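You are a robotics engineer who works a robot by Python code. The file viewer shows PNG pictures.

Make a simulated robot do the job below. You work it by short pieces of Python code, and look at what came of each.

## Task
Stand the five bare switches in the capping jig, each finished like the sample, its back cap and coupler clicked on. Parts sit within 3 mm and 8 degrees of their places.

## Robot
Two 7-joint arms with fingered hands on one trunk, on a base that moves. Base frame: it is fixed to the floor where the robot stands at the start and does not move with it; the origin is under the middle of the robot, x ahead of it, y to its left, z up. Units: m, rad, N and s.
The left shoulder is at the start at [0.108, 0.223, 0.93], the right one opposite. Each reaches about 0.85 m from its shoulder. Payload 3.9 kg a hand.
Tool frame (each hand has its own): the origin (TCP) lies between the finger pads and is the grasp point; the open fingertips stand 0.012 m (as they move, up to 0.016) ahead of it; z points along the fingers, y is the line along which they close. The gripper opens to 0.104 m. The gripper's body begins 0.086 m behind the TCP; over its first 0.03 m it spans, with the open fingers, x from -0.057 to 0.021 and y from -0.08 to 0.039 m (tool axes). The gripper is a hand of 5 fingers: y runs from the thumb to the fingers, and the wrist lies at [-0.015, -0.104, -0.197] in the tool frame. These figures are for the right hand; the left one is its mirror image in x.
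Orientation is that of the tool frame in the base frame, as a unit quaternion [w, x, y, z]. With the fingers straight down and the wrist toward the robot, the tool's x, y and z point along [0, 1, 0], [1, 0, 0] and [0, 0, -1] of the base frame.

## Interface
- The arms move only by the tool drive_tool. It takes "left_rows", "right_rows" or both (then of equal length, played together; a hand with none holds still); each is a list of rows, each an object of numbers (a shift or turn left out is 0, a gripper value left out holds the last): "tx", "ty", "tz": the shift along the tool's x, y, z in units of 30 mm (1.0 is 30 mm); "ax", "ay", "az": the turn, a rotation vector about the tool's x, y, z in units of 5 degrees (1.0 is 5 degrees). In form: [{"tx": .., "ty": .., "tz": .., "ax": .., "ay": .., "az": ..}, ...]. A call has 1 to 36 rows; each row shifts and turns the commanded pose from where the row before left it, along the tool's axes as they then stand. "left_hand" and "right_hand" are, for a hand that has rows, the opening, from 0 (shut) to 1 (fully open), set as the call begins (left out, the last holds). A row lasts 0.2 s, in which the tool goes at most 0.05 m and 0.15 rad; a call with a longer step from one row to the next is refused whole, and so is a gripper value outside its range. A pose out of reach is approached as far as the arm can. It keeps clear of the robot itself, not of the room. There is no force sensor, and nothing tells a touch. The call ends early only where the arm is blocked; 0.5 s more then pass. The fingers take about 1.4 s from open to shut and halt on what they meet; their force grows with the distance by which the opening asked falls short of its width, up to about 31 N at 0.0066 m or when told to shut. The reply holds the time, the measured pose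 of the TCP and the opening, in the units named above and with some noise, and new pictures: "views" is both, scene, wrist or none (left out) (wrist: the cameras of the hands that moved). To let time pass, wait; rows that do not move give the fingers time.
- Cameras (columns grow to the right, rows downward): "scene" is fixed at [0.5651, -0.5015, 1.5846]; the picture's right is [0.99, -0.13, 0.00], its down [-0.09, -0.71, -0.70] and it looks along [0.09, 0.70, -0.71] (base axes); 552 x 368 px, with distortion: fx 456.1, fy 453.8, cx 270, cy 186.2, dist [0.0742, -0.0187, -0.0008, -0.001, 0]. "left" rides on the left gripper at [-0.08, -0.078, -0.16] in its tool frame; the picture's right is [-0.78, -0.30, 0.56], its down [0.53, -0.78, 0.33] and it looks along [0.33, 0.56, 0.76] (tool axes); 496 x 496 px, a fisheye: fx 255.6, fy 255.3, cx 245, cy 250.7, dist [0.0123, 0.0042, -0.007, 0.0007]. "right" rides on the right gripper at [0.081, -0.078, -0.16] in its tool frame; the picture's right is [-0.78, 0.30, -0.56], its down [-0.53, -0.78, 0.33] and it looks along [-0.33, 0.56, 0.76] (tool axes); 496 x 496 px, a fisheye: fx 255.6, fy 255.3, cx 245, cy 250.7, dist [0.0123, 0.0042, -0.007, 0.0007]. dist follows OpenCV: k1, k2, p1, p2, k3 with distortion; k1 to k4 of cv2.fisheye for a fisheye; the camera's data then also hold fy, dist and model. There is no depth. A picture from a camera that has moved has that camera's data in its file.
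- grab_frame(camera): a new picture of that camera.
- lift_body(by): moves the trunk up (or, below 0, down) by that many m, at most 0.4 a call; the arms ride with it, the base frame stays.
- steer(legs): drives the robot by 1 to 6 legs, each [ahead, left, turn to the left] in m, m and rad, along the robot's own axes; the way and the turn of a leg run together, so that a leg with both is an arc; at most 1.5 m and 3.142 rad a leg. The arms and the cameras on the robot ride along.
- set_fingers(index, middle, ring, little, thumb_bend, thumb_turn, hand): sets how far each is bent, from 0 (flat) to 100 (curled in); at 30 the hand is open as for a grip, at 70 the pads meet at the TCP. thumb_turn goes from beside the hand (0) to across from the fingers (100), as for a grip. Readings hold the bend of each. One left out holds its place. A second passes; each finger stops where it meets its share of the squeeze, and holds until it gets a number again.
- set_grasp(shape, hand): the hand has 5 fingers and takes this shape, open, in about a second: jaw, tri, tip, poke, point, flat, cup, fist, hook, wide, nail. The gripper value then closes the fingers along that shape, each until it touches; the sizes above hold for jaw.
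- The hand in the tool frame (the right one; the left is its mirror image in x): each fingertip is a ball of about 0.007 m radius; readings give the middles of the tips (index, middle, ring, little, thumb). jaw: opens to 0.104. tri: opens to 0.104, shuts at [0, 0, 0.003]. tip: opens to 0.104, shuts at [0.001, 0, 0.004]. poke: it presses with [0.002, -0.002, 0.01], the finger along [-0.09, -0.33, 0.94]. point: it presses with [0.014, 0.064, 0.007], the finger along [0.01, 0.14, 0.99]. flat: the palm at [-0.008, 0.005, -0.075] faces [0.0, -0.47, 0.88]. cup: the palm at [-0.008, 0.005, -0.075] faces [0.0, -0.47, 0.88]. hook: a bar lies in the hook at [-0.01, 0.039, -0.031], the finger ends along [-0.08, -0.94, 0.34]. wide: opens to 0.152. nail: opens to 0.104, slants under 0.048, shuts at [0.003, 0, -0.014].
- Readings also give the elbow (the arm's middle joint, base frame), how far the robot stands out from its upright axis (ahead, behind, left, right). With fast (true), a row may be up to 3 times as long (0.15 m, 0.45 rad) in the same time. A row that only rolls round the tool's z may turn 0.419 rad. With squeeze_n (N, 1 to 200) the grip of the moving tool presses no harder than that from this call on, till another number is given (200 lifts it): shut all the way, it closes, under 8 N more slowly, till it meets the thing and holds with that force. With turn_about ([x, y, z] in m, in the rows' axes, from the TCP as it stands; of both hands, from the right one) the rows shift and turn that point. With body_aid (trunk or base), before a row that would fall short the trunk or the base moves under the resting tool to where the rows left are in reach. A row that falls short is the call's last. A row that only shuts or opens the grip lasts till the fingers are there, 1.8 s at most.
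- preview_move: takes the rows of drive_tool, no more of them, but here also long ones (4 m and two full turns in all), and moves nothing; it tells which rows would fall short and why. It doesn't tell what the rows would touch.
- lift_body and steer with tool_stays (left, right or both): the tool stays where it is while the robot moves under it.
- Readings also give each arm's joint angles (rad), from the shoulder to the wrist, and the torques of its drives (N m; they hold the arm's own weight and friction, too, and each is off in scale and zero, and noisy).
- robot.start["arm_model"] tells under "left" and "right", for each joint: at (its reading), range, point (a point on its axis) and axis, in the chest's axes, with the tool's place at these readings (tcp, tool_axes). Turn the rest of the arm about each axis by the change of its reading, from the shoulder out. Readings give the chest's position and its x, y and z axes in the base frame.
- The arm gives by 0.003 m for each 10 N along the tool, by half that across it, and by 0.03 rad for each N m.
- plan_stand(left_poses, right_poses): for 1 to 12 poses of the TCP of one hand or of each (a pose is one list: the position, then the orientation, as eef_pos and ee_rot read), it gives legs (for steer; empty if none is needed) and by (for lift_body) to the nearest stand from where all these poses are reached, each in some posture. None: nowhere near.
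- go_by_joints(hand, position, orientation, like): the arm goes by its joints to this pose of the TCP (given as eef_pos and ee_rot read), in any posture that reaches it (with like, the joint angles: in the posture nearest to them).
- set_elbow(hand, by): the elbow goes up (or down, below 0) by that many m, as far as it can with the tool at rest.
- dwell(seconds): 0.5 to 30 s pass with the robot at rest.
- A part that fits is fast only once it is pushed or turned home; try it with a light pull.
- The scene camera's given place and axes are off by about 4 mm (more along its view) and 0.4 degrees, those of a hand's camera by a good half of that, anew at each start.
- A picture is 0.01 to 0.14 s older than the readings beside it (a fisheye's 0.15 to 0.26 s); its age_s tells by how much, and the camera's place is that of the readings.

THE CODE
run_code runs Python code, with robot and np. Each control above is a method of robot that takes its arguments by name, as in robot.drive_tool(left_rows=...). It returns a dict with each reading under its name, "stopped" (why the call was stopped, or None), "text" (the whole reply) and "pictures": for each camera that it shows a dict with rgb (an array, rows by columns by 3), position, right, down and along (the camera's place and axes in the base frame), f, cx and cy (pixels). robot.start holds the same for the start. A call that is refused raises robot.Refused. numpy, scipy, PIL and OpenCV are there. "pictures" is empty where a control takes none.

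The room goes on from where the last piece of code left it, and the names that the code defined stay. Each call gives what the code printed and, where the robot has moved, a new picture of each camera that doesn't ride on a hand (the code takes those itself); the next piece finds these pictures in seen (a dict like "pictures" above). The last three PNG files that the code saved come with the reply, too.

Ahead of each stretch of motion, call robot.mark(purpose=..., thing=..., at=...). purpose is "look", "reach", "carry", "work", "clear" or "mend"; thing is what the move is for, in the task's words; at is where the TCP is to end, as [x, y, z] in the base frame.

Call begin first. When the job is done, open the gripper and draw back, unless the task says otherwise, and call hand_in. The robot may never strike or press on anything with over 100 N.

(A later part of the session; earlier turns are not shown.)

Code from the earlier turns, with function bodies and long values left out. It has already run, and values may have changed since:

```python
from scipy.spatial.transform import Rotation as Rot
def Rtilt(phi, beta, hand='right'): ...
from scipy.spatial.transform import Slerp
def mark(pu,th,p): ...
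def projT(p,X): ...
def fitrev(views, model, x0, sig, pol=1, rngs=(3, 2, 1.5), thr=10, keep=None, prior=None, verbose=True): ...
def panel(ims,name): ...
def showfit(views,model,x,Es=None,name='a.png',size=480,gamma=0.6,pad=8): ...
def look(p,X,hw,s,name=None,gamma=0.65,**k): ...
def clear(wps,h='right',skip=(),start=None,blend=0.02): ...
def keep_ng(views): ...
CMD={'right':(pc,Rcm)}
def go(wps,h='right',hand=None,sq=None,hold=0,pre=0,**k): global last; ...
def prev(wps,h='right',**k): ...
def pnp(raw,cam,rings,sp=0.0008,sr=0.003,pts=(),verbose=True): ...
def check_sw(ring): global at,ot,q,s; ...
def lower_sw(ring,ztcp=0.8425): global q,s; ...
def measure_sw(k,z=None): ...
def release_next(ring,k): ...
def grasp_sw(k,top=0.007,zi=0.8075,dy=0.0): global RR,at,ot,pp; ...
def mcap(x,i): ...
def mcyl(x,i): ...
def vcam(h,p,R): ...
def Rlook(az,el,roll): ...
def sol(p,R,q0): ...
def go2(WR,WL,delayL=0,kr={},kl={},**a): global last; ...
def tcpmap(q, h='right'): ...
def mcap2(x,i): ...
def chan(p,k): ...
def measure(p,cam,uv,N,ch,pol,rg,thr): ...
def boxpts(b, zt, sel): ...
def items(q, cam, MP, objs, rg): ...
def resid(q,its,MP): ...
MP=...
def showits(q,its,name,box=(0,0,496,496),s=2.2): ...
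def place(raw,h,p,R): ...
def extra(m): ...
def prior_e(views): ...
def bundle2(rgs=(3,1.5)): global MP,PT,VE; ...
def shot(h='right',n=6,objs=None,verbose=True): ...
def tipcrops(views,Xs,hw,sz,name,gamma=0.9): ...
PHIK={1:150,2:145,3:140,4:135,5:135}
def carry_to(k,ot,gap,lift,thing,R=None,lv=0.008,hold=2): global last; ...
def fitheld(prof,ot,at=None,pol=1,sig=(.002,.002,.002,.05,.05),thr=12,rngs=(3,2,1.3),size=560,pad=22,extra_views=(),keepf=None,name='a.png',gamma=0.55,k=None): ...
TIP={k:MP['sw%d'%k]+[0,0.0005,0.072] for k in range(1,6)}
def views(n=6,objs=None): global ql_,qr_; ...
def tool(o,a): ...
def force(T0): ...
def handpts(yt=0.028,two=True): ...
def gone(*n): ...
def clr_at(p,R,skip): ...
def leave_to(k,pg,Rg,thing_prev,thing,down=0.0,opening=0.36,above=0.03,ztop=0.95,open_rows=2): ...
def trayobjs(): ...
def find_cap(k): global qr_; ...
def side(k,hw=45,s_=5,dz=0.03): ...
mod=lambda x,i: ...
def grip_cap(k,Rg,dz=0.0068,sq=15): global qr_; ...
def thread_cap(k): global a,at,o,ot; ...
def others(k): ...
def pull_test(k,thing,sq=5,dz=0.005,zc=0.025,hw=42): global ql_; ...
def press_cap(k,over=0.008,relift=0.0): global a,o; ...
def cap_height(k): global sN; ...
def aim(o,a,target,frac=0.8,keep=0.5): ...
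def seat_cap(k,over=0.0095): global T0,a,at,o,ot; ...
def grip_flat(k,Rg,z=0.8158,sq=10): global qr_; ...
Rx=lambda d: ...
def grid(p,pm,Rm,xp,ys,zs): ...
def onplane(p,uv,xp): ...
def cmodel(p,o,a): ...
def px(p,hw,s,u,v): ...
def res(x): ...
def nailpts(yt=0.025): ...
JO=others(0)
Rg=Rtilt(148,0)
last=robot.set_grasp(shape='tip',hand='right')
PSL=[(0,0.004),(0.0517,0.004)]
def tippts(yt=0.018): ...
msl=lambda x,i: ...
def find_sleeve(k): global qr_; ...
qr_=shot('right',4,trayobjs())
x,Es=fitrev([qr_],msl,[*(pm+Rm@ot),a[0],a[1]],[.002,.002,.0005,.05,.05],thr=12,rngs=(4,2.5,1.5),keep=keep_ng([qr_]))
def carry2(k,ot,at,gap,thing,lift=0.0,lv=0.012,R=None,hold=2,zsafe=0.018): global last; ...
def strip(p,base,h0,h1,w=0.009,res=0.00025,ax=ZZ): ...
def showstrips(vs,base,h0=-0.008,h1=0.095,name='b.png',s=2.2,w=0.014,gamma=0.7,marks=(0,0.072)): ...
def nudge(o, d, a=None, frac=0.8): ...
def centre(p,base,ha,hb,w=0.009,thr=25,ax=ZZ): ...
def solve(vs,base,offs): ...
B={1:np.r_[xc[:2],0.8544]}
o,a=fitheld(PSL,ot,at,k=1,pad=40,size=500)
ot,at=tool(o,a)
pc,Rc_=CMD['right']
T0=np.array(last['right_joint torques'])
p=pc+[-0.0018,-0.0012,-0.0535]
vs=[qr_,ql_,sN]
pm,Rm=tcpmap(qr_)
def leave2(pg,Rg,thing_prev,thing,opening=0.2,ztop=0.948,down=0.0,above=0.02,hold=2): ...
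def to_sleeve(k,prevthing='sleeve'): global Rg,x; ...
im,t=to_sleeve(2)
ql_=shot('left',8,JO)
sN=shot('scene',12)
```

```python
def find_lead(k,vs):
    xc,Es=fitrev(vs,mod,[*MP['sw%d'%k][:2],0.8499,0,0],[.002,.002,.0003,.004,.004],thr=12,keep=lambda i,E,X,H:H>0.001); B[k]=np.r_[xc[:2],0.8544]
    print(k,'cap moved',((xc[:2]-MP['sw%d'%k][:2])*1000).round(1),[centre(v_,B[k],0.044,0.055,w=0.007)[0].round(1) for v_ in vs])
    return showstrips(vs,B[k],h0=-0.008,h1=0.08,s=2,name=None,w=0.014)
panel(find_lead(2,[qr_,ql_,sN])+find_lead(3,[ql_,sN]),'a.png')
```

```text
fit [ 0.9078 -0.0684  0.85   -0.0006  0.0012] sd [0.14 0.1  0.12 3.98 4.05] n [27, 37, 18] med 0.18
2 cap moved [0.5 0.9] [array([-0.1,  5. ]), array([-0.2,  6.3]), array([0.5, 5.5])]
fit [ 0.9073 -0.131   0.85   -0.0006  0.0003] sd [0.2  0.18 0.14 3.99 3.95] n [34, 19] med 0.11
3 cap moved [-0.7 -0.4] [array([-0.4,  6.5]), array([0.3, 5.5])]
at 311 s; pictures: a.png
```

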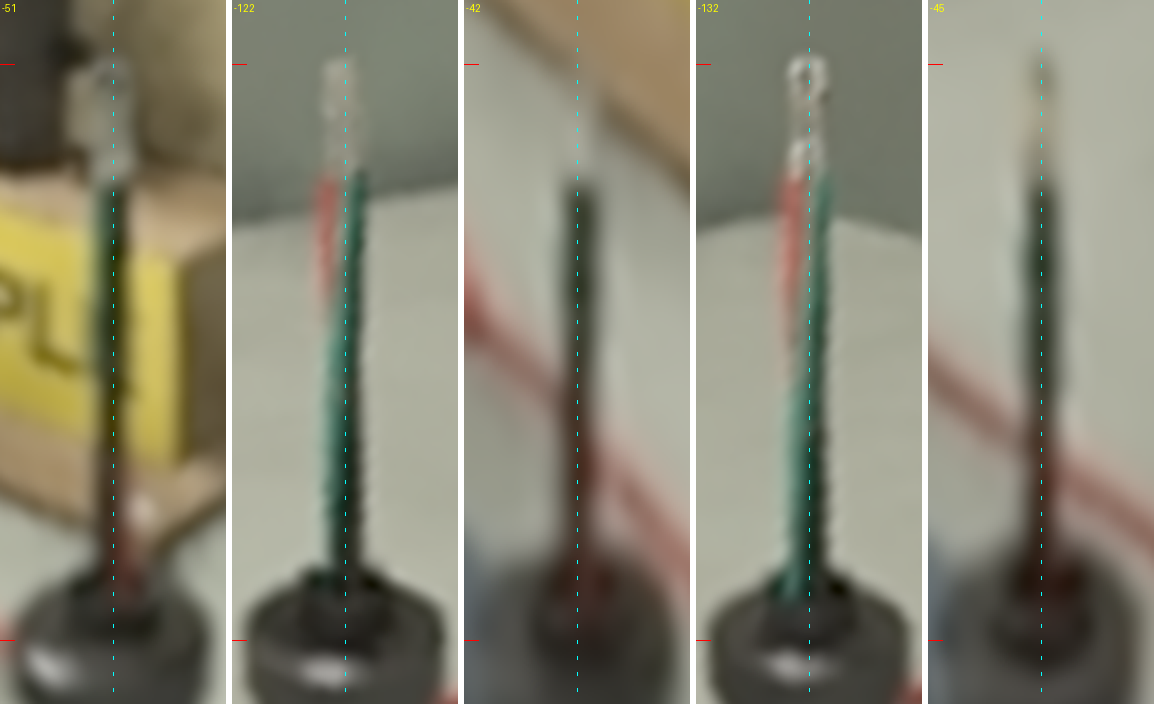

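```python
for k in (1,2,3): TIP[k]=B[k]+[0.0003,0.0003,0.072]
def hover_report(k,prof,name='b.png'):
    global vs,sN,o,a
    views(8); sN=shot('scene',12); vs=[qr_,ql_,sN]; o,a=fitheld(prof,ot,at,k=k,pad=40,size=420)
    hb=o[2]-0.8544
    showstrips(vs,B[k],h0=0.04,h1=0.105,s=2.5,name=name)
    offs=[]
    for v_ in vs:
        s_=centre(v_,B[k],hb+0.006,hb+0.014,w=0.011)[0]; l_=centre(v_,B[k],0.044,0.054,w=0.007)[0]; print('  part',s_.round(2),'lead',l_.round(2)); offs.append(s_[0]-l_[0] if 7<s_[1]<10.5 and 4<l_[1]<7.5 else np.nan)
    return solve(vs,B[k],offs)
def sleeve_carry(k):
    global ot,at
    go([],hand=0.0,sq=4,hold=2); print(last['right_fingertips']); gone('sl%d'%k)
    ot=np.array([0.0011,-0.0012,0.049]); at=np.array([0.006,0.012,-1.0])
    carry2(k,ot-Rtilt(PHIK[k],0).T@[0.0005,0,0],at,0.004,'sleeve',lift=0.02)
    return hover_report(k,PSL)
d=sleeve_carry(2)
```

```text
right t 312.8 stopped None p [ 0.7887 -0.2398  0.8545] w 0.0 q [0.393, 0.696, 0.113, 1.314, -1.937, 1.552, 2.009]
   rows 2 err mm [1.  0.  0.3] deg [ 0.36 -0.06 -0.04]
[[0.0012, 0.004, 0.0036], [-0.008, -0.0045, -0.053], [-0.0252, -0.0069, -0.0598], [-0.036, -0.0086, -0.0652], [-0.0004, -0.0119, 0.0035]]
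{'sl3': 22, 'w2': 42, 'w4': 50, 'co1': 54, 'w5': 55}
11 ['every row is in reach']
right t 316.5 stopped None p [ 0.9113 -0.0698  0.9806] w 0.0 q [0.904, 0.44, -0.218, 1.239, -2.131, 1.614, 2.391]
err [ 2.2 -1.5  1.7] [[0.0027, 0.0031, 0.004], [-0.0101, -0.0044, -0.0508], [-0.0252, -0.0068, -0.059], [-0.0373, -0.0084, -0.0653], [-0.0008, -0.0068, 0.004]]
pnp right [-0.4 -0.1 -0.   0.9 -1.6  0.4] n 164 med 0.19
pnp left [ 0.2 -0.1  0.7 -1.  -0.2 -0.3] n 101 med 0.11
fit [ 0.9098 -0.0694  0.9317  0.0133 -0.0211] sd [ 1.5   1.51  1.75 32.4  34.99] n [5, 0] med 0.07
in tool [ 0.0004 -0.0012  0.0486] [-0.0155  0.0037 -0.9999] tilt deg [ 0.8 -1.2] ('to tip mm', array([ 1.7, -1.3,  5.3]))
  part [nan nan] lead [0.75 4.75]
  part [nan nan] lead [-0.25  6.  ]
  part [ 0.38 12.  ] lead [0.5 5.5]
offset mm [0. 0.] res [nan nan nan]
at 319 s; pictures: scene, a.png, b.png
```

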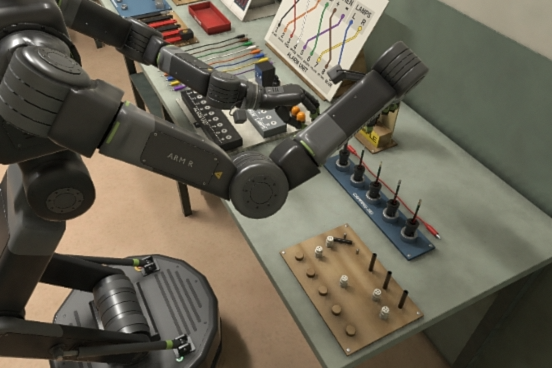

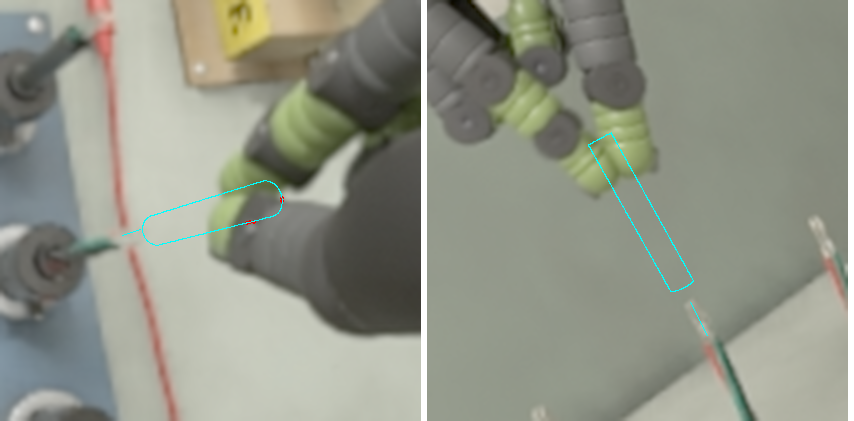

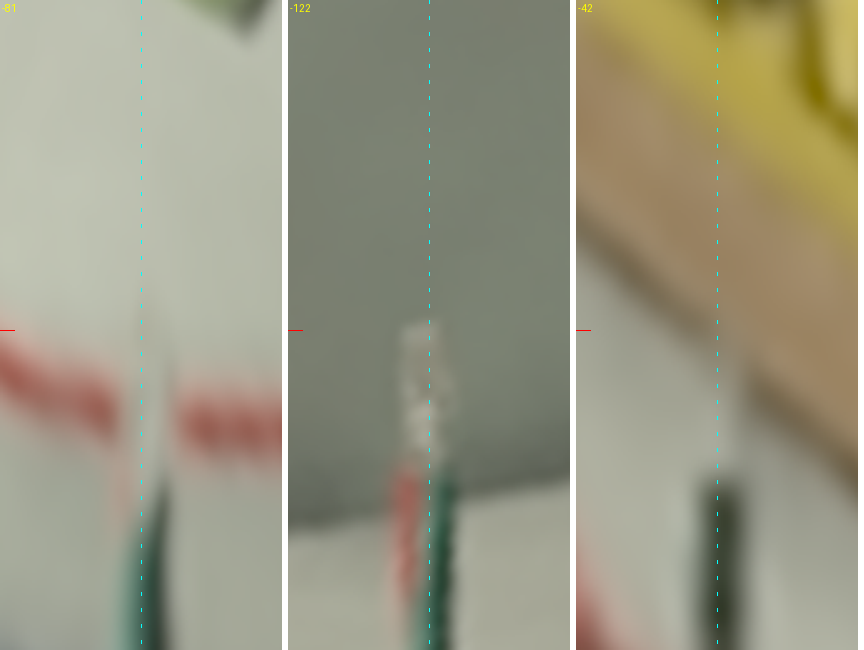

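```python
sN=shot('scene',14)
panel([look(sN,[0.76,-0.215,0.81],32,12,gamma=0.7),look(qr_,[0.76,-0.215,0.81],32,12,gamma=0.7)],'a.png'); print(projT(qr_,[0.76,-0.215,0.81]))
```

```text
[[ 84.497  453.2316]]
at 322 s; pictures: a.png
```

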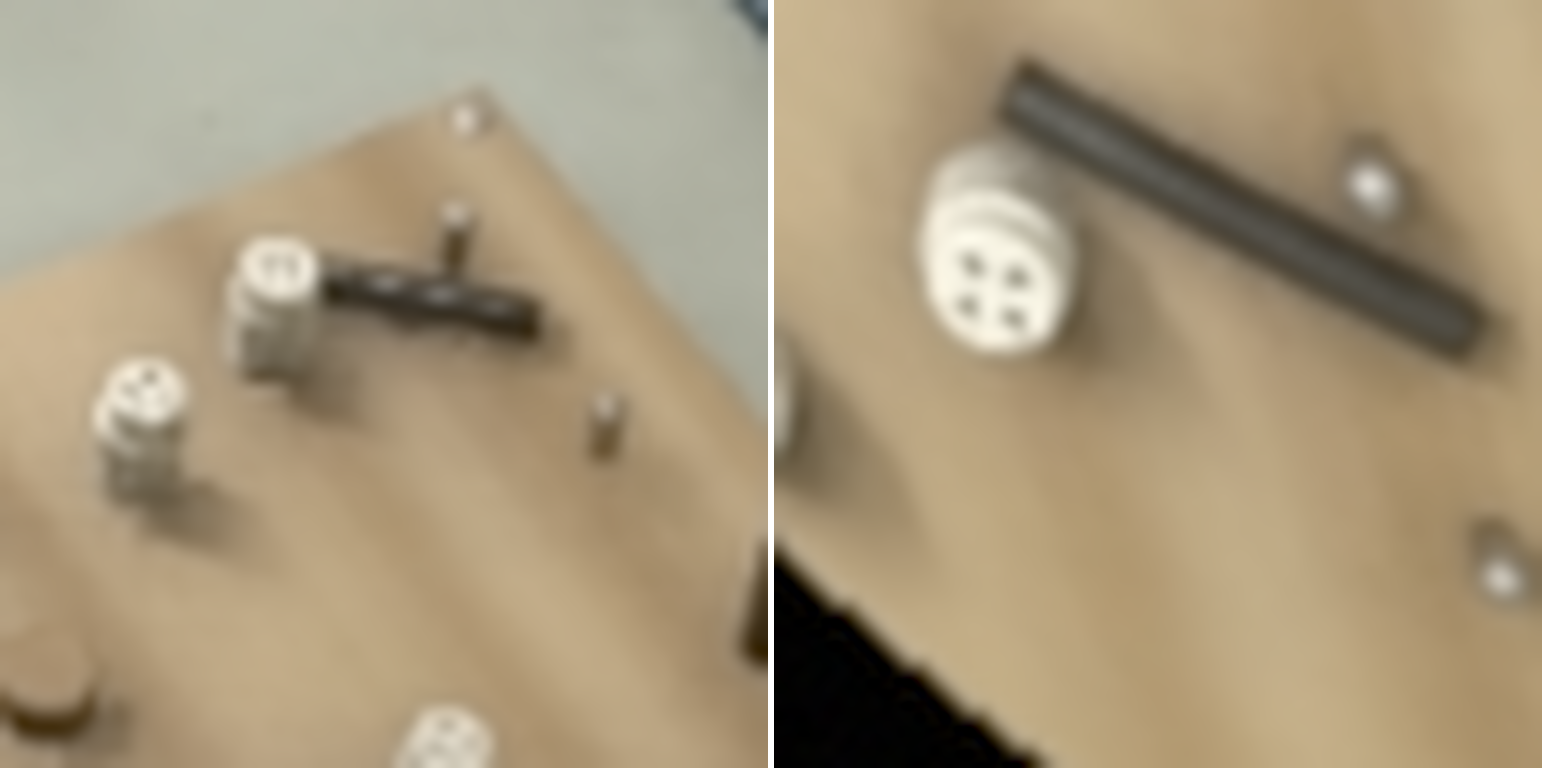

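```python
last=robot.set_grasp(shape='tri',hand='right'); HP=handpts(0.018)
pc,Rc_=CMD['right']; Rg=Rtilt(143,0); pg=np.r_[MP['sl3'][:2],0.8535]-Rg[:,1]*0.0015-[0.0007,-0.0002,0]
W=[(np.r_[pc[:2]*0.6+pg[:2]*0.4,0.96],Rc_),(pg+[0,0,0.035],Rg),(pg+[0,0,0.02],Rg),(pg,Rg)]
print(clear(W[:-1],blend=0.01)); assert prev(W)
mark('reach','sleeve',pg); go(W,hand=0.2,v=0.03,vend=0.008,blend=0.01,hold=2)
x,im=find_sleeve(3); pm,Rm=tcpmap(qr_); print('top in tool',Rm.T@(x[:3]+[0,0,0.0517]-pm),last['right_fingertips'])
panel([im,look(qr_,[0.77,-0.195,0.81],45,6)],'a.png')
```

```text
{'sl3': 11, 'sl4': 22, 'w3': 29, 'w2': 36, 'w4': 40}
9 ['every row is in reach']
right t 328.5 stopped None p [ 0.7868 -0.2871  0.8527] w 0.0216 q [0.429, 0.757, 0.115, 1.182, -1.902, 1.541, 1.929]
   rows 15 err mm [ 0.7 -0.4 -0.8] deg [0.11 0.2  0.11]
pnp right [-0.  -0.4  0.3  0.7  0.1  1.6] n 215 med 0.19
map-cmd [ 0.8  0.1 -0.9]
fit [ 0.7877 -0.2854  0.8053  0.0007 -0.004 ] sd [0.21 0.08 0.3  3.39 2.11] n [88] med 0.1
was [ 0.7878 -0.2857  0.8054]
top in tool [ 0.0001  0.0013 -0.0043] [[0.0095, 0.0183, 0.004], [-0.009, 0.0174, 0.0034], [-0.0255, -0.0068, -0.0546], [-0.0358, -0.0077, -0.0612], [0.0001, -0.0186, 0.0028]]
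at 328 s; pictures: scene, a.png
```

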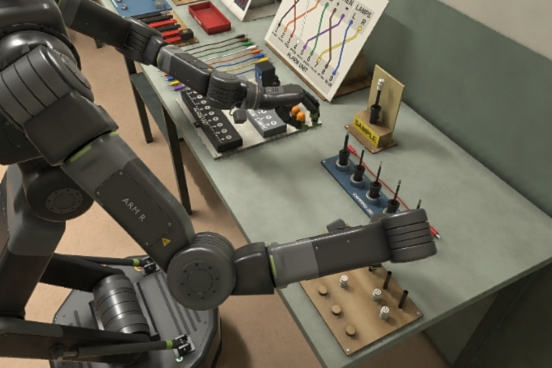

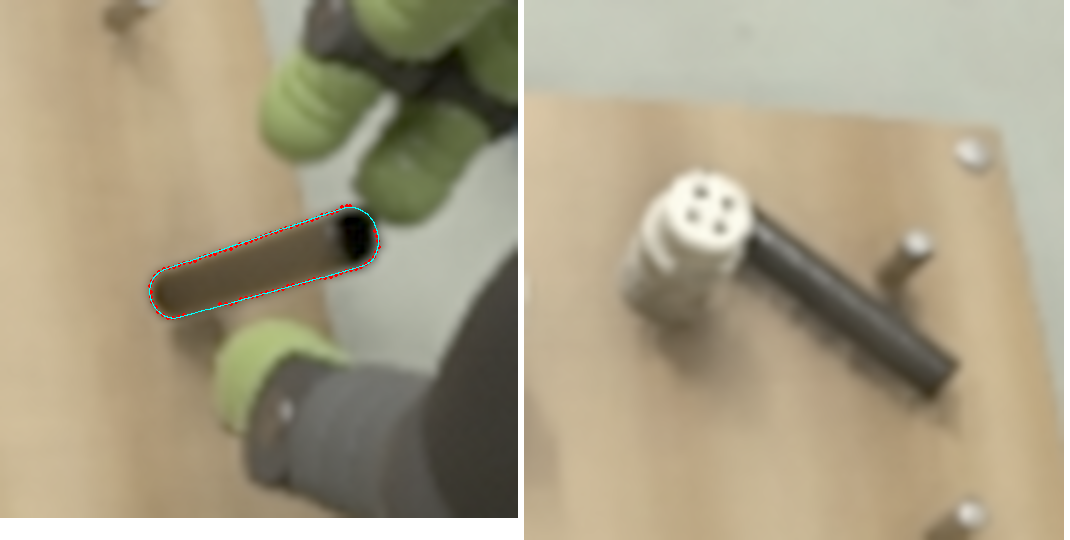

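```python
def grip_sleeve(s,sq=3.5):
    global qr_,x,ot,at
    go([],hand=0.0,sq=sq,hold=2); print(last['right_fingertips']); gone('sl%d'%s)
    qr_=shot('right',5,trayobjs()); pm,Rm=tcpmap(qr_)
    x,Es=fitrev([qr_],msl,x,[.001,.001,.0003,.04,.04],thr=12,rngs=(3.5,2.5,1.5),keep=keep_ng([qr_])); ot=Rm.T@(x[:3]-pm); at=Rm.T@np.r_[x[3:],1]; print(ot,at)
    showfit([qr_],msl,x,Es,'a.png',size=600,pad=25)
grip_sleeve(3)
```

```text
right t 330.2 stopped None p [ 0.7869 -0.2876  0.8531] w 0.0002 q [0.429, 0.757, 0.115, 1.18, -1.901, 1.543, 1.929]
   rows 2 err mm [ 0.7 -0.9 -0.4] deg [0.11 0.2  0.11]
[[0.0098, 0.005, 0.0039], [-0.0087, 0.0041, 0.0041], [-0.0244, -0.0071, -0.0594], [-0.0348, -0.0065, -0.0652], [0.0002, -0.0101, 0.0033]]
pnp right [ 0.4 -0.8  0.2  0.7  0.6  1.4] n 220 med 0.18
fit [ 0.7881 -0.286   0.8053  0.0368  0.0057] sd [ 0.21  0.08  0.3  13.09  3.49] n [44] med 0.09
[-0.0002  0.0009  0.0482] [-0.0214  0.0274 -1.0001]
at 330 s; pictures: scene, a.png
```

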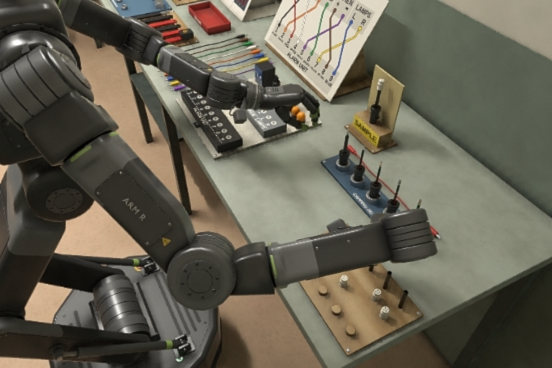

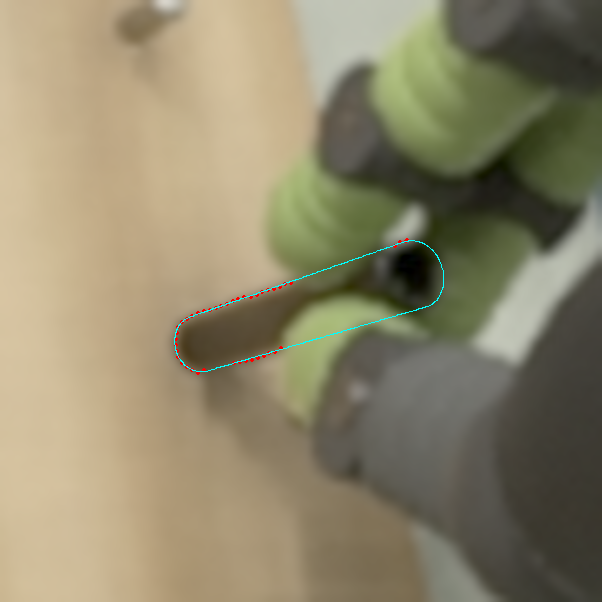

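```python
def recheck(prof=PSL,name='a.png'):
    global qr_,x,ot,at
    qr_=shot('right',5,trayobjs()); pm,Rm=tcpmap(qr_); a_=Rm@at
    x,Es=fitrev([qr_],msl,[*(pm+Rm@ot),a_[0],a_[1]],[.002,.002,.001,.05,.05],thr=12,rngs=(4,2.5,1.5),keep=keep_ng([qr_])); ot=Rm.T@(x[:3]-pm); at=Rm.T@np.r_[x[3:],1]; print('held',ot,at,last['right_fingertips'])
    return showfit([qr_],msl,x,Es,name,size=600,pad=25)
pc,Rc_=CMD['right']; mark('carry','sleeve',np.r_[TIP[2][:2],0.98]); go([(pc+[0,0,0.007],Rc_)],v=0.004,hold=1); recheck()
```

```text
right t 331.1 stopped None p [ 0.7871 -0.2867  0.8605] w 0.0002 q [0.435, 0.764, 0.115, 1.19, -1.897, 1.553, 1.941]
   rows 3 err mm [0.9 0.  0. ] deg [0.16 0.3  0.11]
pnp right [0.3 0.1 1.  0.5 1.9 1. ] n 223 med 0.2
fit [ 0.7871 -0.2862  0.8118  0.1157  0.0204] sd [ 0.56  0.1   0.93 23.05  4.06] n [50] med 0.14
held [ 0.0009 -0.0004  0.0482] [-0.075   0.0867 -1.0003] [[0.0098, 0.005, 0.0039], [-0.0087, 0.0041, 0.0041], [-0.0252, -0.0058, -0.0625], [-0.0355, -0.0064, -0.067], [0.0002, -0.0101, 0.0033]]
at 331 s; pictures: scene, a.png
```

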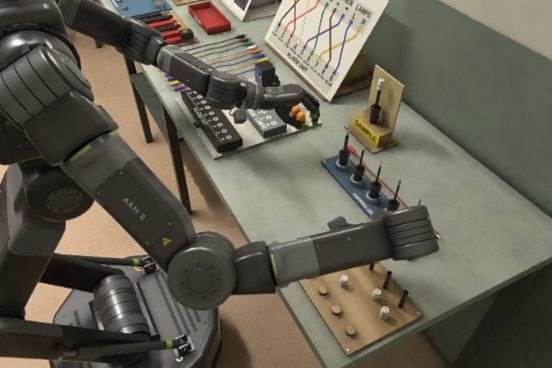

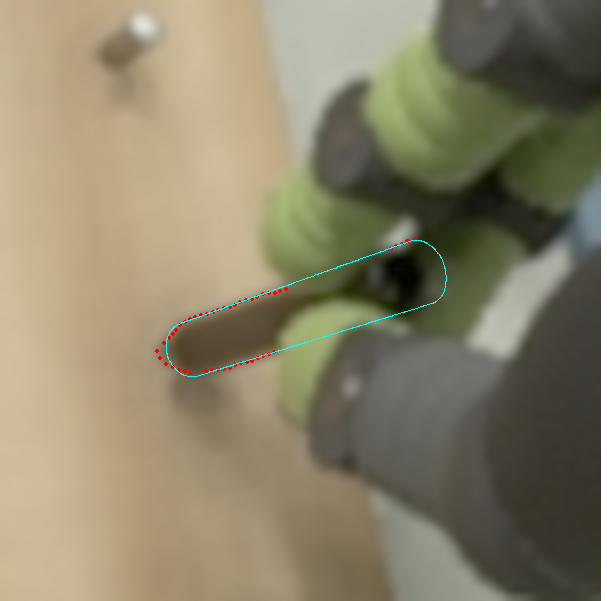

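```python
pc,Rc_=CMD['right']; go([(pc+[0,0,0.016],Rc_)],v=0.008,hold=1)
ot=np.array([0.0012,-0.0002,0.0485]); at=np.array([-0.02,0.03,-1.]); im=recheck(name=None)[0]
sN=shot('scene',8); pm,Rm=tcpmap(qr_)
panel([im,look(qr_,pm+Rm@[0,0,0.015],35,9,gamma=0.5),look(sN,pm+Rm@ot,20,12)],'a.png')
```

```text
right t 332.2 stopped None p [ 0.787  -0.2873  0.8772] w 0.0002 q [0.443, 0.782, 0.117, 1.223, -1.887, 1.578, 1.976]
   rows 5 err mm [ 0.8 -0.6  0.7] deg [0.11 0.2  0.11]
pnp right [-1.2  0.6  1.8 -0.4 -0.8  2.3] n 227 med 0.18
fit [ 0.7874 -0.2878  0.8264  0.0317  0.0332] sd [ 0.42  0.07  0.76 10.01  3.21] n [50] med 0.09
held [-0.0011 -0.0002  0.0484] [ 0.0004  0.045  -1.    ] [[0.0098, 0.005, 0.0039], [-0.0087, 0.0041, 0.0041], [-0.0252, -0.0058, -0.0625], [-0.0355, -0.0064, -0.067], [0.0002, -0.0101, 0.0033]]
at 332 s; pictures: scene, a.png
```

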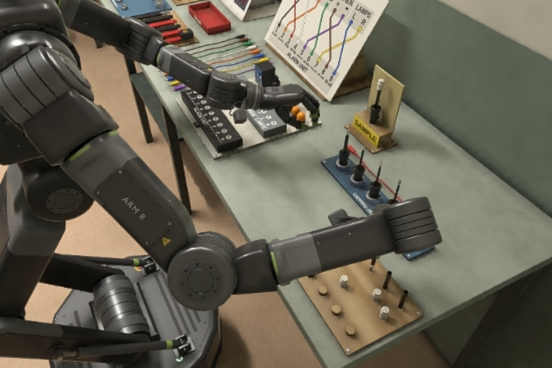

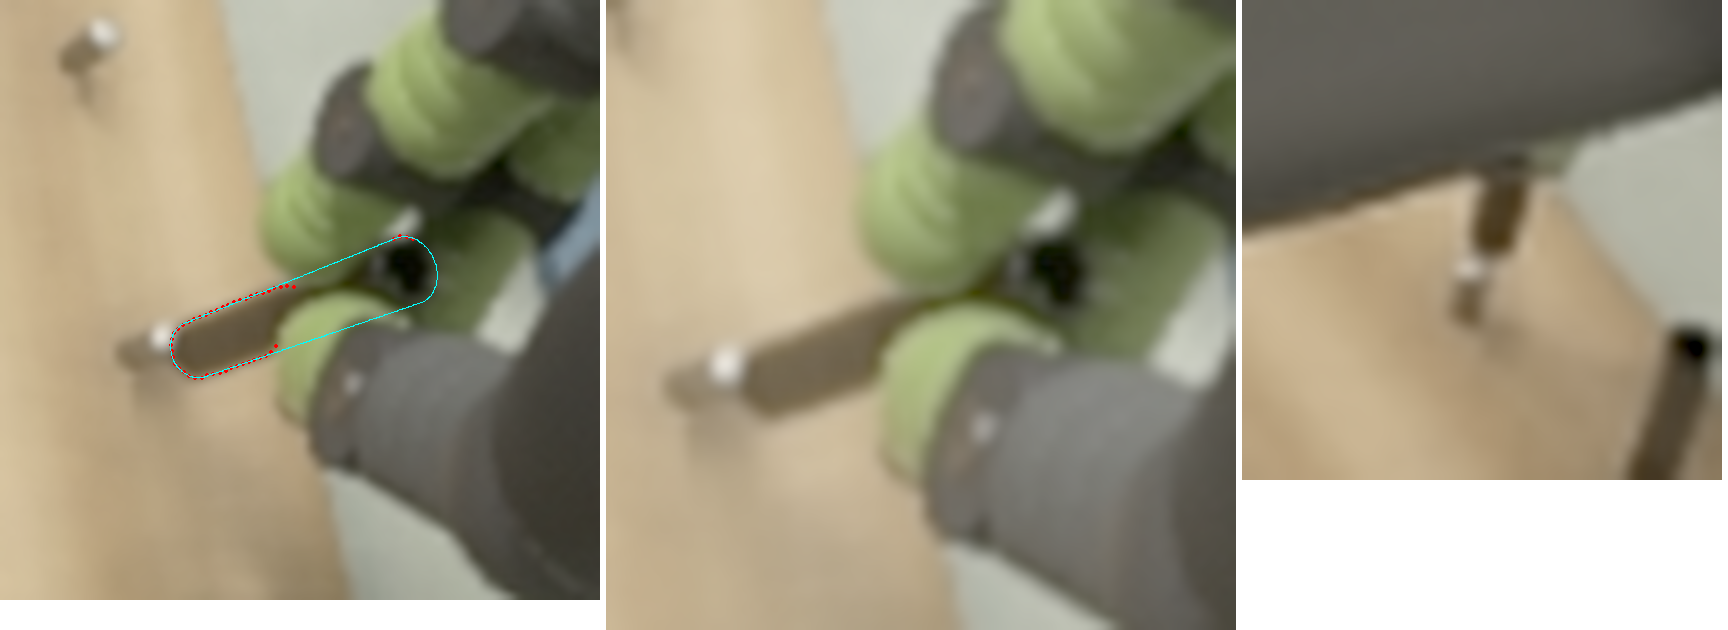

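```python
carry2(2,ot+Rtilt(PHIK[2],0).T@[0.0,-0.0006,0],at,0.004,'sleeve',lift=0.015,lv=0.016)
d=hover_report(2,PSL)
```

```text
{'sl4': 32, 'w2': 42, 'w1': 53, 'w5': 55, 'w3': 57}
11 ['every row is in reach']
right t 335.3 stopped None p [ 0.9056 -0.0698  0.9782] w 0.0002 q [0.878, 0.461, -0.216, 1.276, -2.094, 1.593, 2.396]
err [ 0.3 -1.7 -0.1] [[0.0098, 0.005, 0.0039], [-0.0087, 0.0041, 0.0041], [-0.0252, -0.0058, -0.0625], [-0.0355, -0.0064, -0.067], [-0.0005, -0.0091, 0.0032]]
pnp right [ 0.3 -0.4 -0.3  0.6  2.3  1.3] n 163 med 0.2
pnp left [ 0.4 -0.2  0.7 -0.9 -0.2 -0.3] n 102 med 0.1
fit [ 0.9079 -0.0687  0.9315  0.0164  0.0032] sd [0.14 0.06 0.15 7.03 3.02] n [43, 84] med 0.12
in tool [-0.0011 -0.0001  0.0475] [-0.0092  0.0541 -0.9985] tilt deg [0.9 0.2] ('to tip mm', array([-0.2, -0.6,  5.1]))
  part [0.38 8.25] lead [1.13 4.5 ]
  part [0.   8.25] lead [-0.12  5.75]
  part [0.13 8.5 ] lead [0.5 5.5]
offset mm [-0.46  0.37] res [ 0.31 -0.19 -0.21]
at 335 s; pictures: scene, a.png, b.png
```

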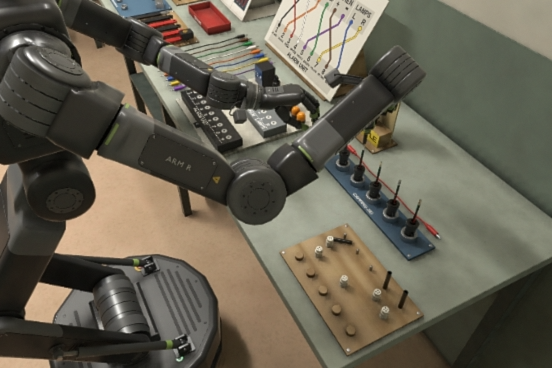

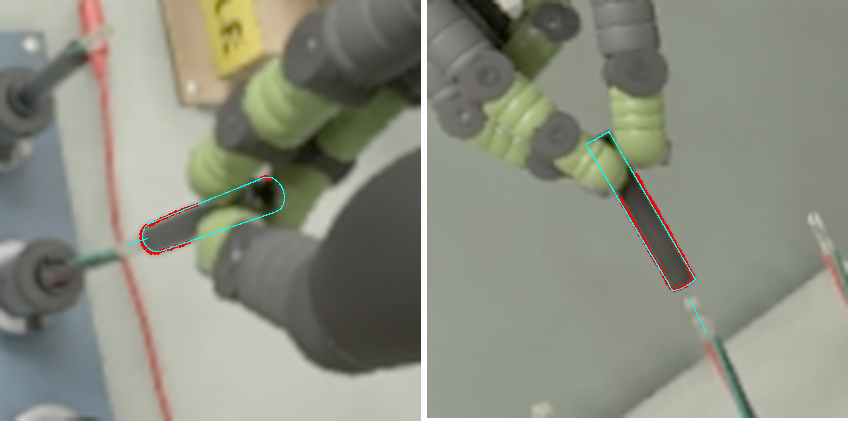

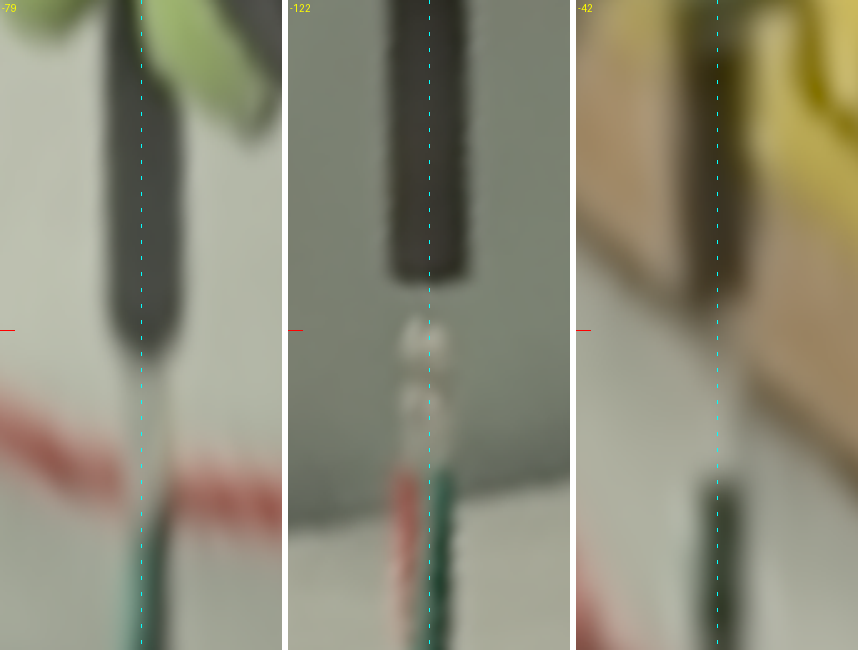

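```python
def thread_sleeve(k,d,bias=(-0.0004,-0.0005)):
    global o,a,ot,at,vs,sN
    pc,Rc_=CMD['right']; ot,at=tool(o,a); gap=o[2]-TIP[k][2]
    p=pc+np.r_[-d+np.array(bias),-gap-0.02]
    mark('carry','sleeve',p-[0,0,0.052]); go([(np.r_[p[:2],pc[2]-gap*0.5],Rc_),(p,Rc_)],v=0.0045,blend=0.0005,hold=2)
    views(6); sN=shot('scene',8); vs=[qr_,ql_,sN]; o,a=fitheld(PSL,ot,at,k=k,pad=40,size=420)
    showstrips(vs,B[k],h0=-0.005,h1=0.11,s=1.6)
thread_sleeve(2,d)
```

```text
right t 337.2 stopped None p [ 0.9064 -0.0703  0.955 ] w 0.0002 q [0.84, 0.457, -0.22, 1.258, -2.098, 1.546, 2.363]
   rows 9 err mm [ 1.1 -1.3  1.8] deg [0.28 0.   0.19]
pnp right [-0.6 -0.3  0.6 -0.2  0.5  2.4] n 151 med 0.22
pnp left [ 0.3 -0.1  0.7 -1.1 -0.2 -0.5] n 100 med 0.11
fit [ 0.9082 -0.0689  0.9059  0.0044  0.0077] sd [0.14 0.07 0.2  8.25 4.28] n [42, 79] med 0.09
in tool [-0.0013 -0.0002  0.0484] [ 0.0049  0.0497 -0.9988] tilt deg [0.3 0.4] ('to tip mm', array([  0.2,  -0.9, -20.5]))
at 337 s; pictures: scene, a.png, b.png
```

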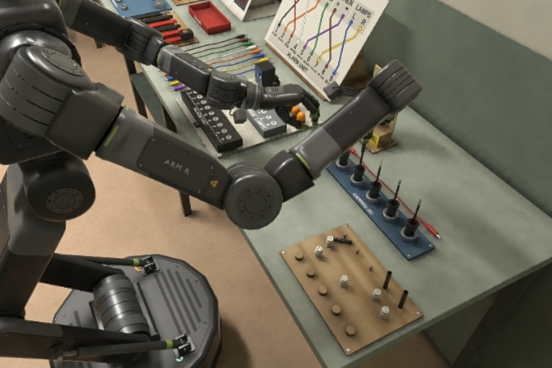

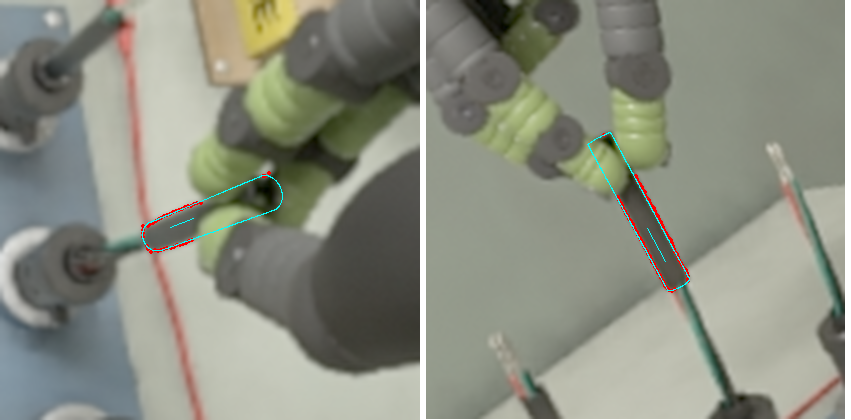

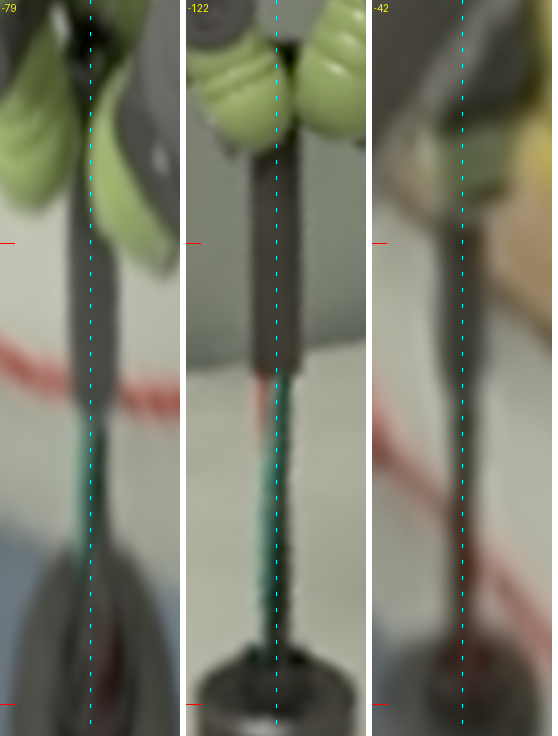

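```python
def seat_sleeve(k):
    global ot,at,vs,sN
    ot,at=tool(o,a); pc,Rc_=CMD['right']; T0=np.array(last['right_joint torques'])
    d=B[k]+[0.0002,0.0002,0]-o; p=pc+d*[0.8,0.8,1]-[0,0,0.0012]
    go([(p+[0,0,0.035],Rc_),(p,Rc_)],v=0.011,vend=0.003,blend=0.002,hold=2); print(force(T0),last['right_fingertips'])
    views(6); sN=shot('scene',8); vs=[qr_,ql_,sN]; pm,Rm=tcpmap(qr_); print('model bottom',pm+Rm@ot)
    showstrips(vs,B[k],h0=-0.015,h1=0.085,s=1.8,marks=(0,0.0077,0.0517,0.072),w=0.02)
seat_sleeve(2)
```

```text
right t 339.5 stopped None p [ 0.906  -0.068   0.9016] w 0.0002 q [0.766, 0.445, -0.23, 1.206, -2.105, 1.449, 2.292]
   rows 10 err mm [0.8 0.4 1.1] deg [0.28 0.   0.19]
[-0.1  0.2  1. ] [[0.0098, 0.005, 0.0039], [-0.0087, 0.0041, 0.0041], [-0.0252, -0.0058, -0.0625], [-0.0355, -0.0064, -0.067], [-0.0005, -0.0091, 0.0032]]
pnp right [-0.2 -0.2 -0.4 -1.8  0.3  1.5] n 120 med 0.12
pnp left [ 0.2 -0.1  0.7 -1.3 -0.2 -0.4] n 101 med 0.13
model bottom [ 0.9074 -0.0676  0.8534]
at 339 s; pictures: scene, b.png
```

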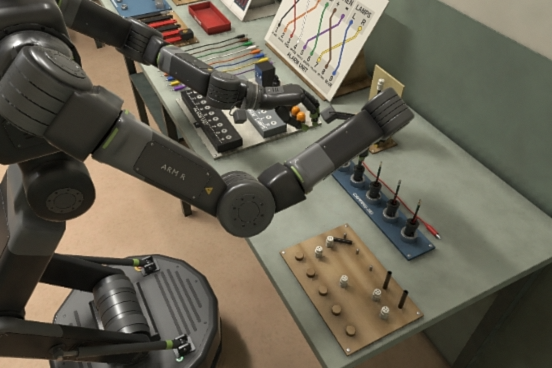

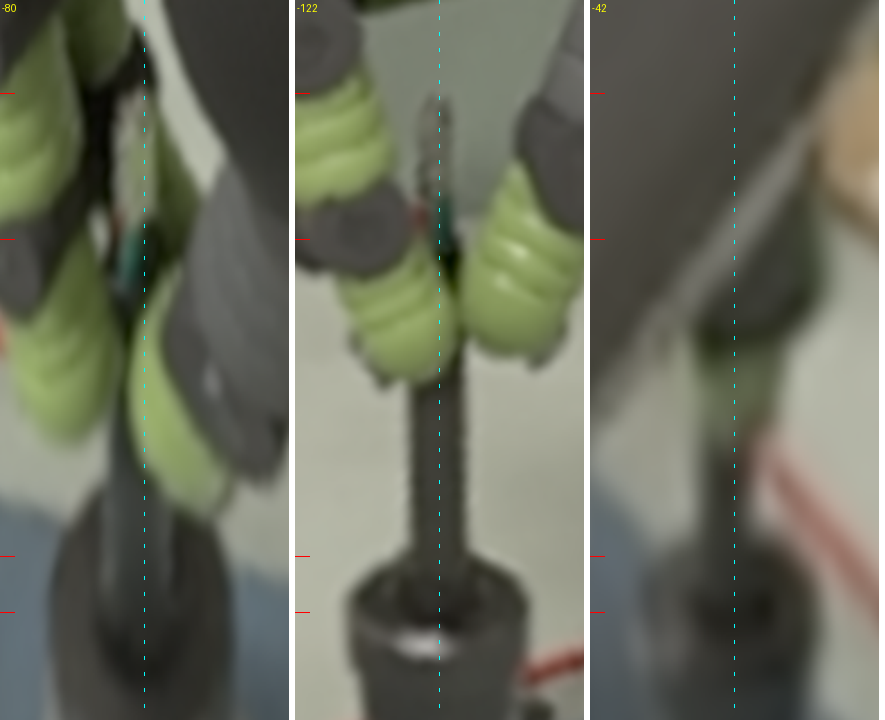

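```python
def to_sleeve(s,k,prevthing='sleeve'):
    global Rg,x
    Rg=Rtilt(PHIK[k],0); pg=np.r_[MP['sl%d'%s][:2],0.8535]-Rg[:,1]*0.0015-[0.0007,-0.0002,0]
    leave2(pg,Rg,prevthing,'sleeve')
    x,im=find_sleeve(s); pm,Rm=tcpmap(qr_); t=Rm.T@(x[:3]+[0,0,0.0517]-pm); print('top in tool',t,last['right_fingertips']); return im,t
im,t=to_sleeve(4,3); ql_=shot('left',8,JO); sN=shot('scene',12)
panel([im]+showstrips([ql_,sN],B[2],h0=-0.015,h1=0.08,s=1.4,name=None,marks=(0,0.0077,0.0517,0.072),w=0.02),'a.png')
panel(find_lead(3,[qr_,ql_,sN])+find_lead(4,[ql_,sN]),'b.png')
```

```text
{'w2': 10, 'sl4': 11, 'w3': 12, 'sl5': 23, 'w4': 32}
11 ['every row is in reach']
right t 341.0 stopped None p [ 0.906  -0.0683  0.9014] w 0.0236 q [0.766, 0.445, -0.23, 1.206, -2.105, 1.449, 2.29]
   rows 1 err mm [0.9 0.2 0.9] deg [0.28 0.   0.19]
right t 344.4 stopped None p [ 0.7861 -0.3345  0.8529] w 0.022 q [0.49, 0.815, 0.106, 1.012, -1.871, 1.527, 1.836]
   rows 16 err mm [ 0.6 -1.8 -0.6] deg [ 0.3  -0.17  0.32]
pnp right [ 0.6 -0.6  0.1  0.9 -2.2  0.2] n 194 med 0.1
map-cmd [ 0.8 -1.1 -0.3]
fit [ 0.7877 -0.3313  0.8053  0.0005 -0.001 ] sd [0.21 0.07 0.29 3.22 2.  ] n [90] med 0.11
was [ 0.7872 -0.3318  0.8053]
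top in tool [ 0.0006  0.0028 -0.0038] [[0.0084, 0.0164, 0.0043], [-0.0087, 0.0178, 0.004], [-0.0247, -0.0074, -0.0559], [-0.0371, -0.0081, -0.0615], [-0.0002, -0.0176, 0.0027]]
pnp left [ 0.2 -0.1  0.7 -1.1 -0.1 -0.1] n 101 med 0.11
fit [ 0.9068 -0.1306  0.8501 -0.001   0.0007] sd [0.13 0.12 0.12 4.05 3.95] n [32, 34, 20] med 0.19
3 cap moved [-1.2 -0.1] [array([0.1, 8.5]), array([-0.4,  6.5]), array([0.9, 5.5])]
fit [ 0.9069 -0.1935  0.85   -0.0004  0.0002] sd [0.18 0.2  0.14 3.94 3.95] n [31, 21] med 0.1
4 cap moved [-0.3  0.6] [array([-0.6,  7.5]), array([0.3, 5.3])]
at 344 s; pictures: scene, a.png, b.png
```

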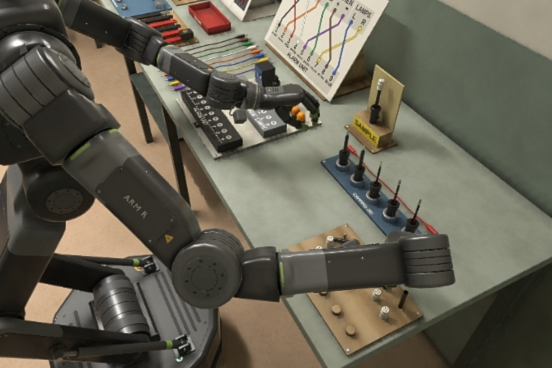

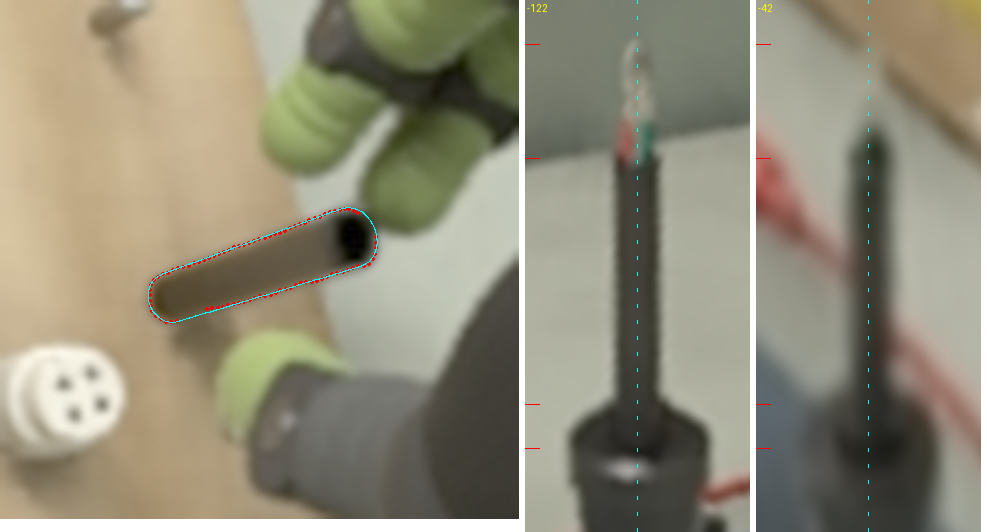

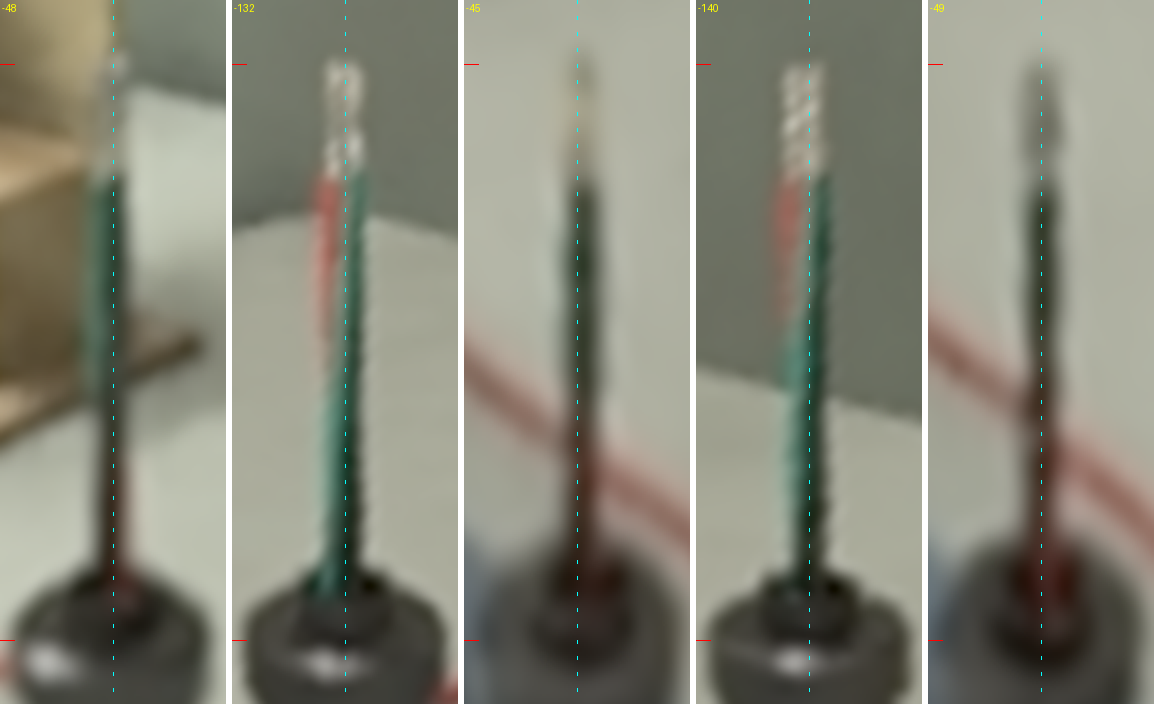

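```python
for k in (3,4): TIP[k]=B[k]+[0.0004,0.0002,0.072]
def grip_sleeve(s,t,sq=3.5):
    global qr_,x,ot,at
    pc,Rc_=CMD['right']; d=np.array([t[0]-0.0003,t[1]-0.0010,0])
    go([(pc+Rc_@d,Rc_)] if np.linalg.norm(d)>0.0008 else [],hand=0.0,sq=sq,hold=2); print(last['right_fingertips']); gone('sl%d'%s)
    qr_=shot('right',5,trayobjs()); pm,Rm=tcpmap(qr_)
    x,Es=fitrev([qr_],msl,x,[.001,.001,.0003,.02,.04],thr=12,rngs=(3.5,2.5,1.5),keep=keep_ng([qr_])); ot=Rm.T@(x[:3]-pm); at=Rm.T@np.r_[x[3:],1]; print(ot,at)
    showfit([qr_],msl,x,Es,'a.png',size=600,pad=25)
grip_sleeve(4,t)
```

```text
right t 345.5 stopped None p [ 0.7859 -0.3323  0.854 ] w 0.0005 q [0.492, 0.812, 0.103, 1.016, -1.873, 1.527, 1.84]
   rows 3 err mm [-0.6 -1.2  0.5] deg [ 0.3  -0.17  0.32]
[[0.0094, 0.0068, 0.0047], [-0.0094, 0.0076, 0.0049], [-0.0247, -0.0074, -0.0559], [-0.0371, -0.0081, -0.0615], [0.0, -0.009, 0.0029]]
pnp right [ 1.5 -0.5  1.4  0.9 -0.9 -0.5] n 196 med 0.11
fit [ 0.7877 -0.3313  0.8053  0.0138  0.0304] sd [0.2  0.07 0.29 8.94 2.47] n [63] med 0.07
[0.0003 0.     0.0486] [ 0.0105  0.0381 -0.9998]
at 345 s; pictures: scene, a.png
```

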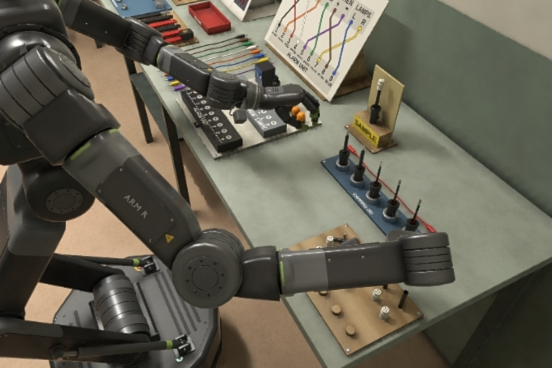

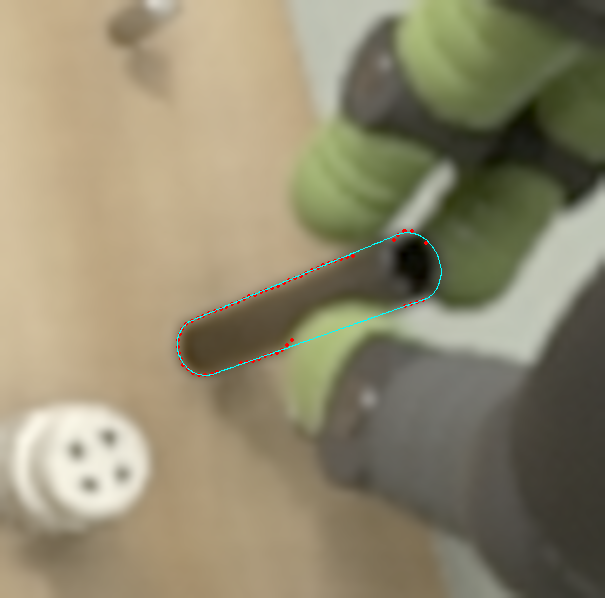

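```python
pc,Rc_=CMD['right']; mark('carry','sleeve',np.r_[TIP[3][:2],0.98]); go([(pc+[0,0,0.022],Rc_)],v=0.007,pre=2,hold=1); recheck()
```

```text
right t 347.5 stopped None p [ 0.7881 -0.3321  0.8772] w 0.0 q [0.503, 0.836, 0.105, 1.065, -1.859, 1.56, 1.89]
   rows 8 err mm [ 1.6 -0.9  1.7] deg [ 0.3  -0.17  0.32]
pnp right [-0.4  0.   0.1  0.4 -2.2  1.3] n 205 med 0.12
fit [ 0.7883 -0.3327  0.8279  0.0662  0.0686] sd [ 0.49  0.07  0.91 13.64  4.06] n [52] med 0.09
held [-0.0015 -0.0004  0.0488] [-0.0036  0.1006 -0.9995] [[0.0094, 0.0068, 0.0047], [-0.0098, 0.0065, 0.0029], [-0.0244, -0.0053, -0.0596], [-0.0354, -0.0066, -0.066], [-0.0006, -0.0079, 0.0019]]
at 348 s; pictures: scene, a.png
```

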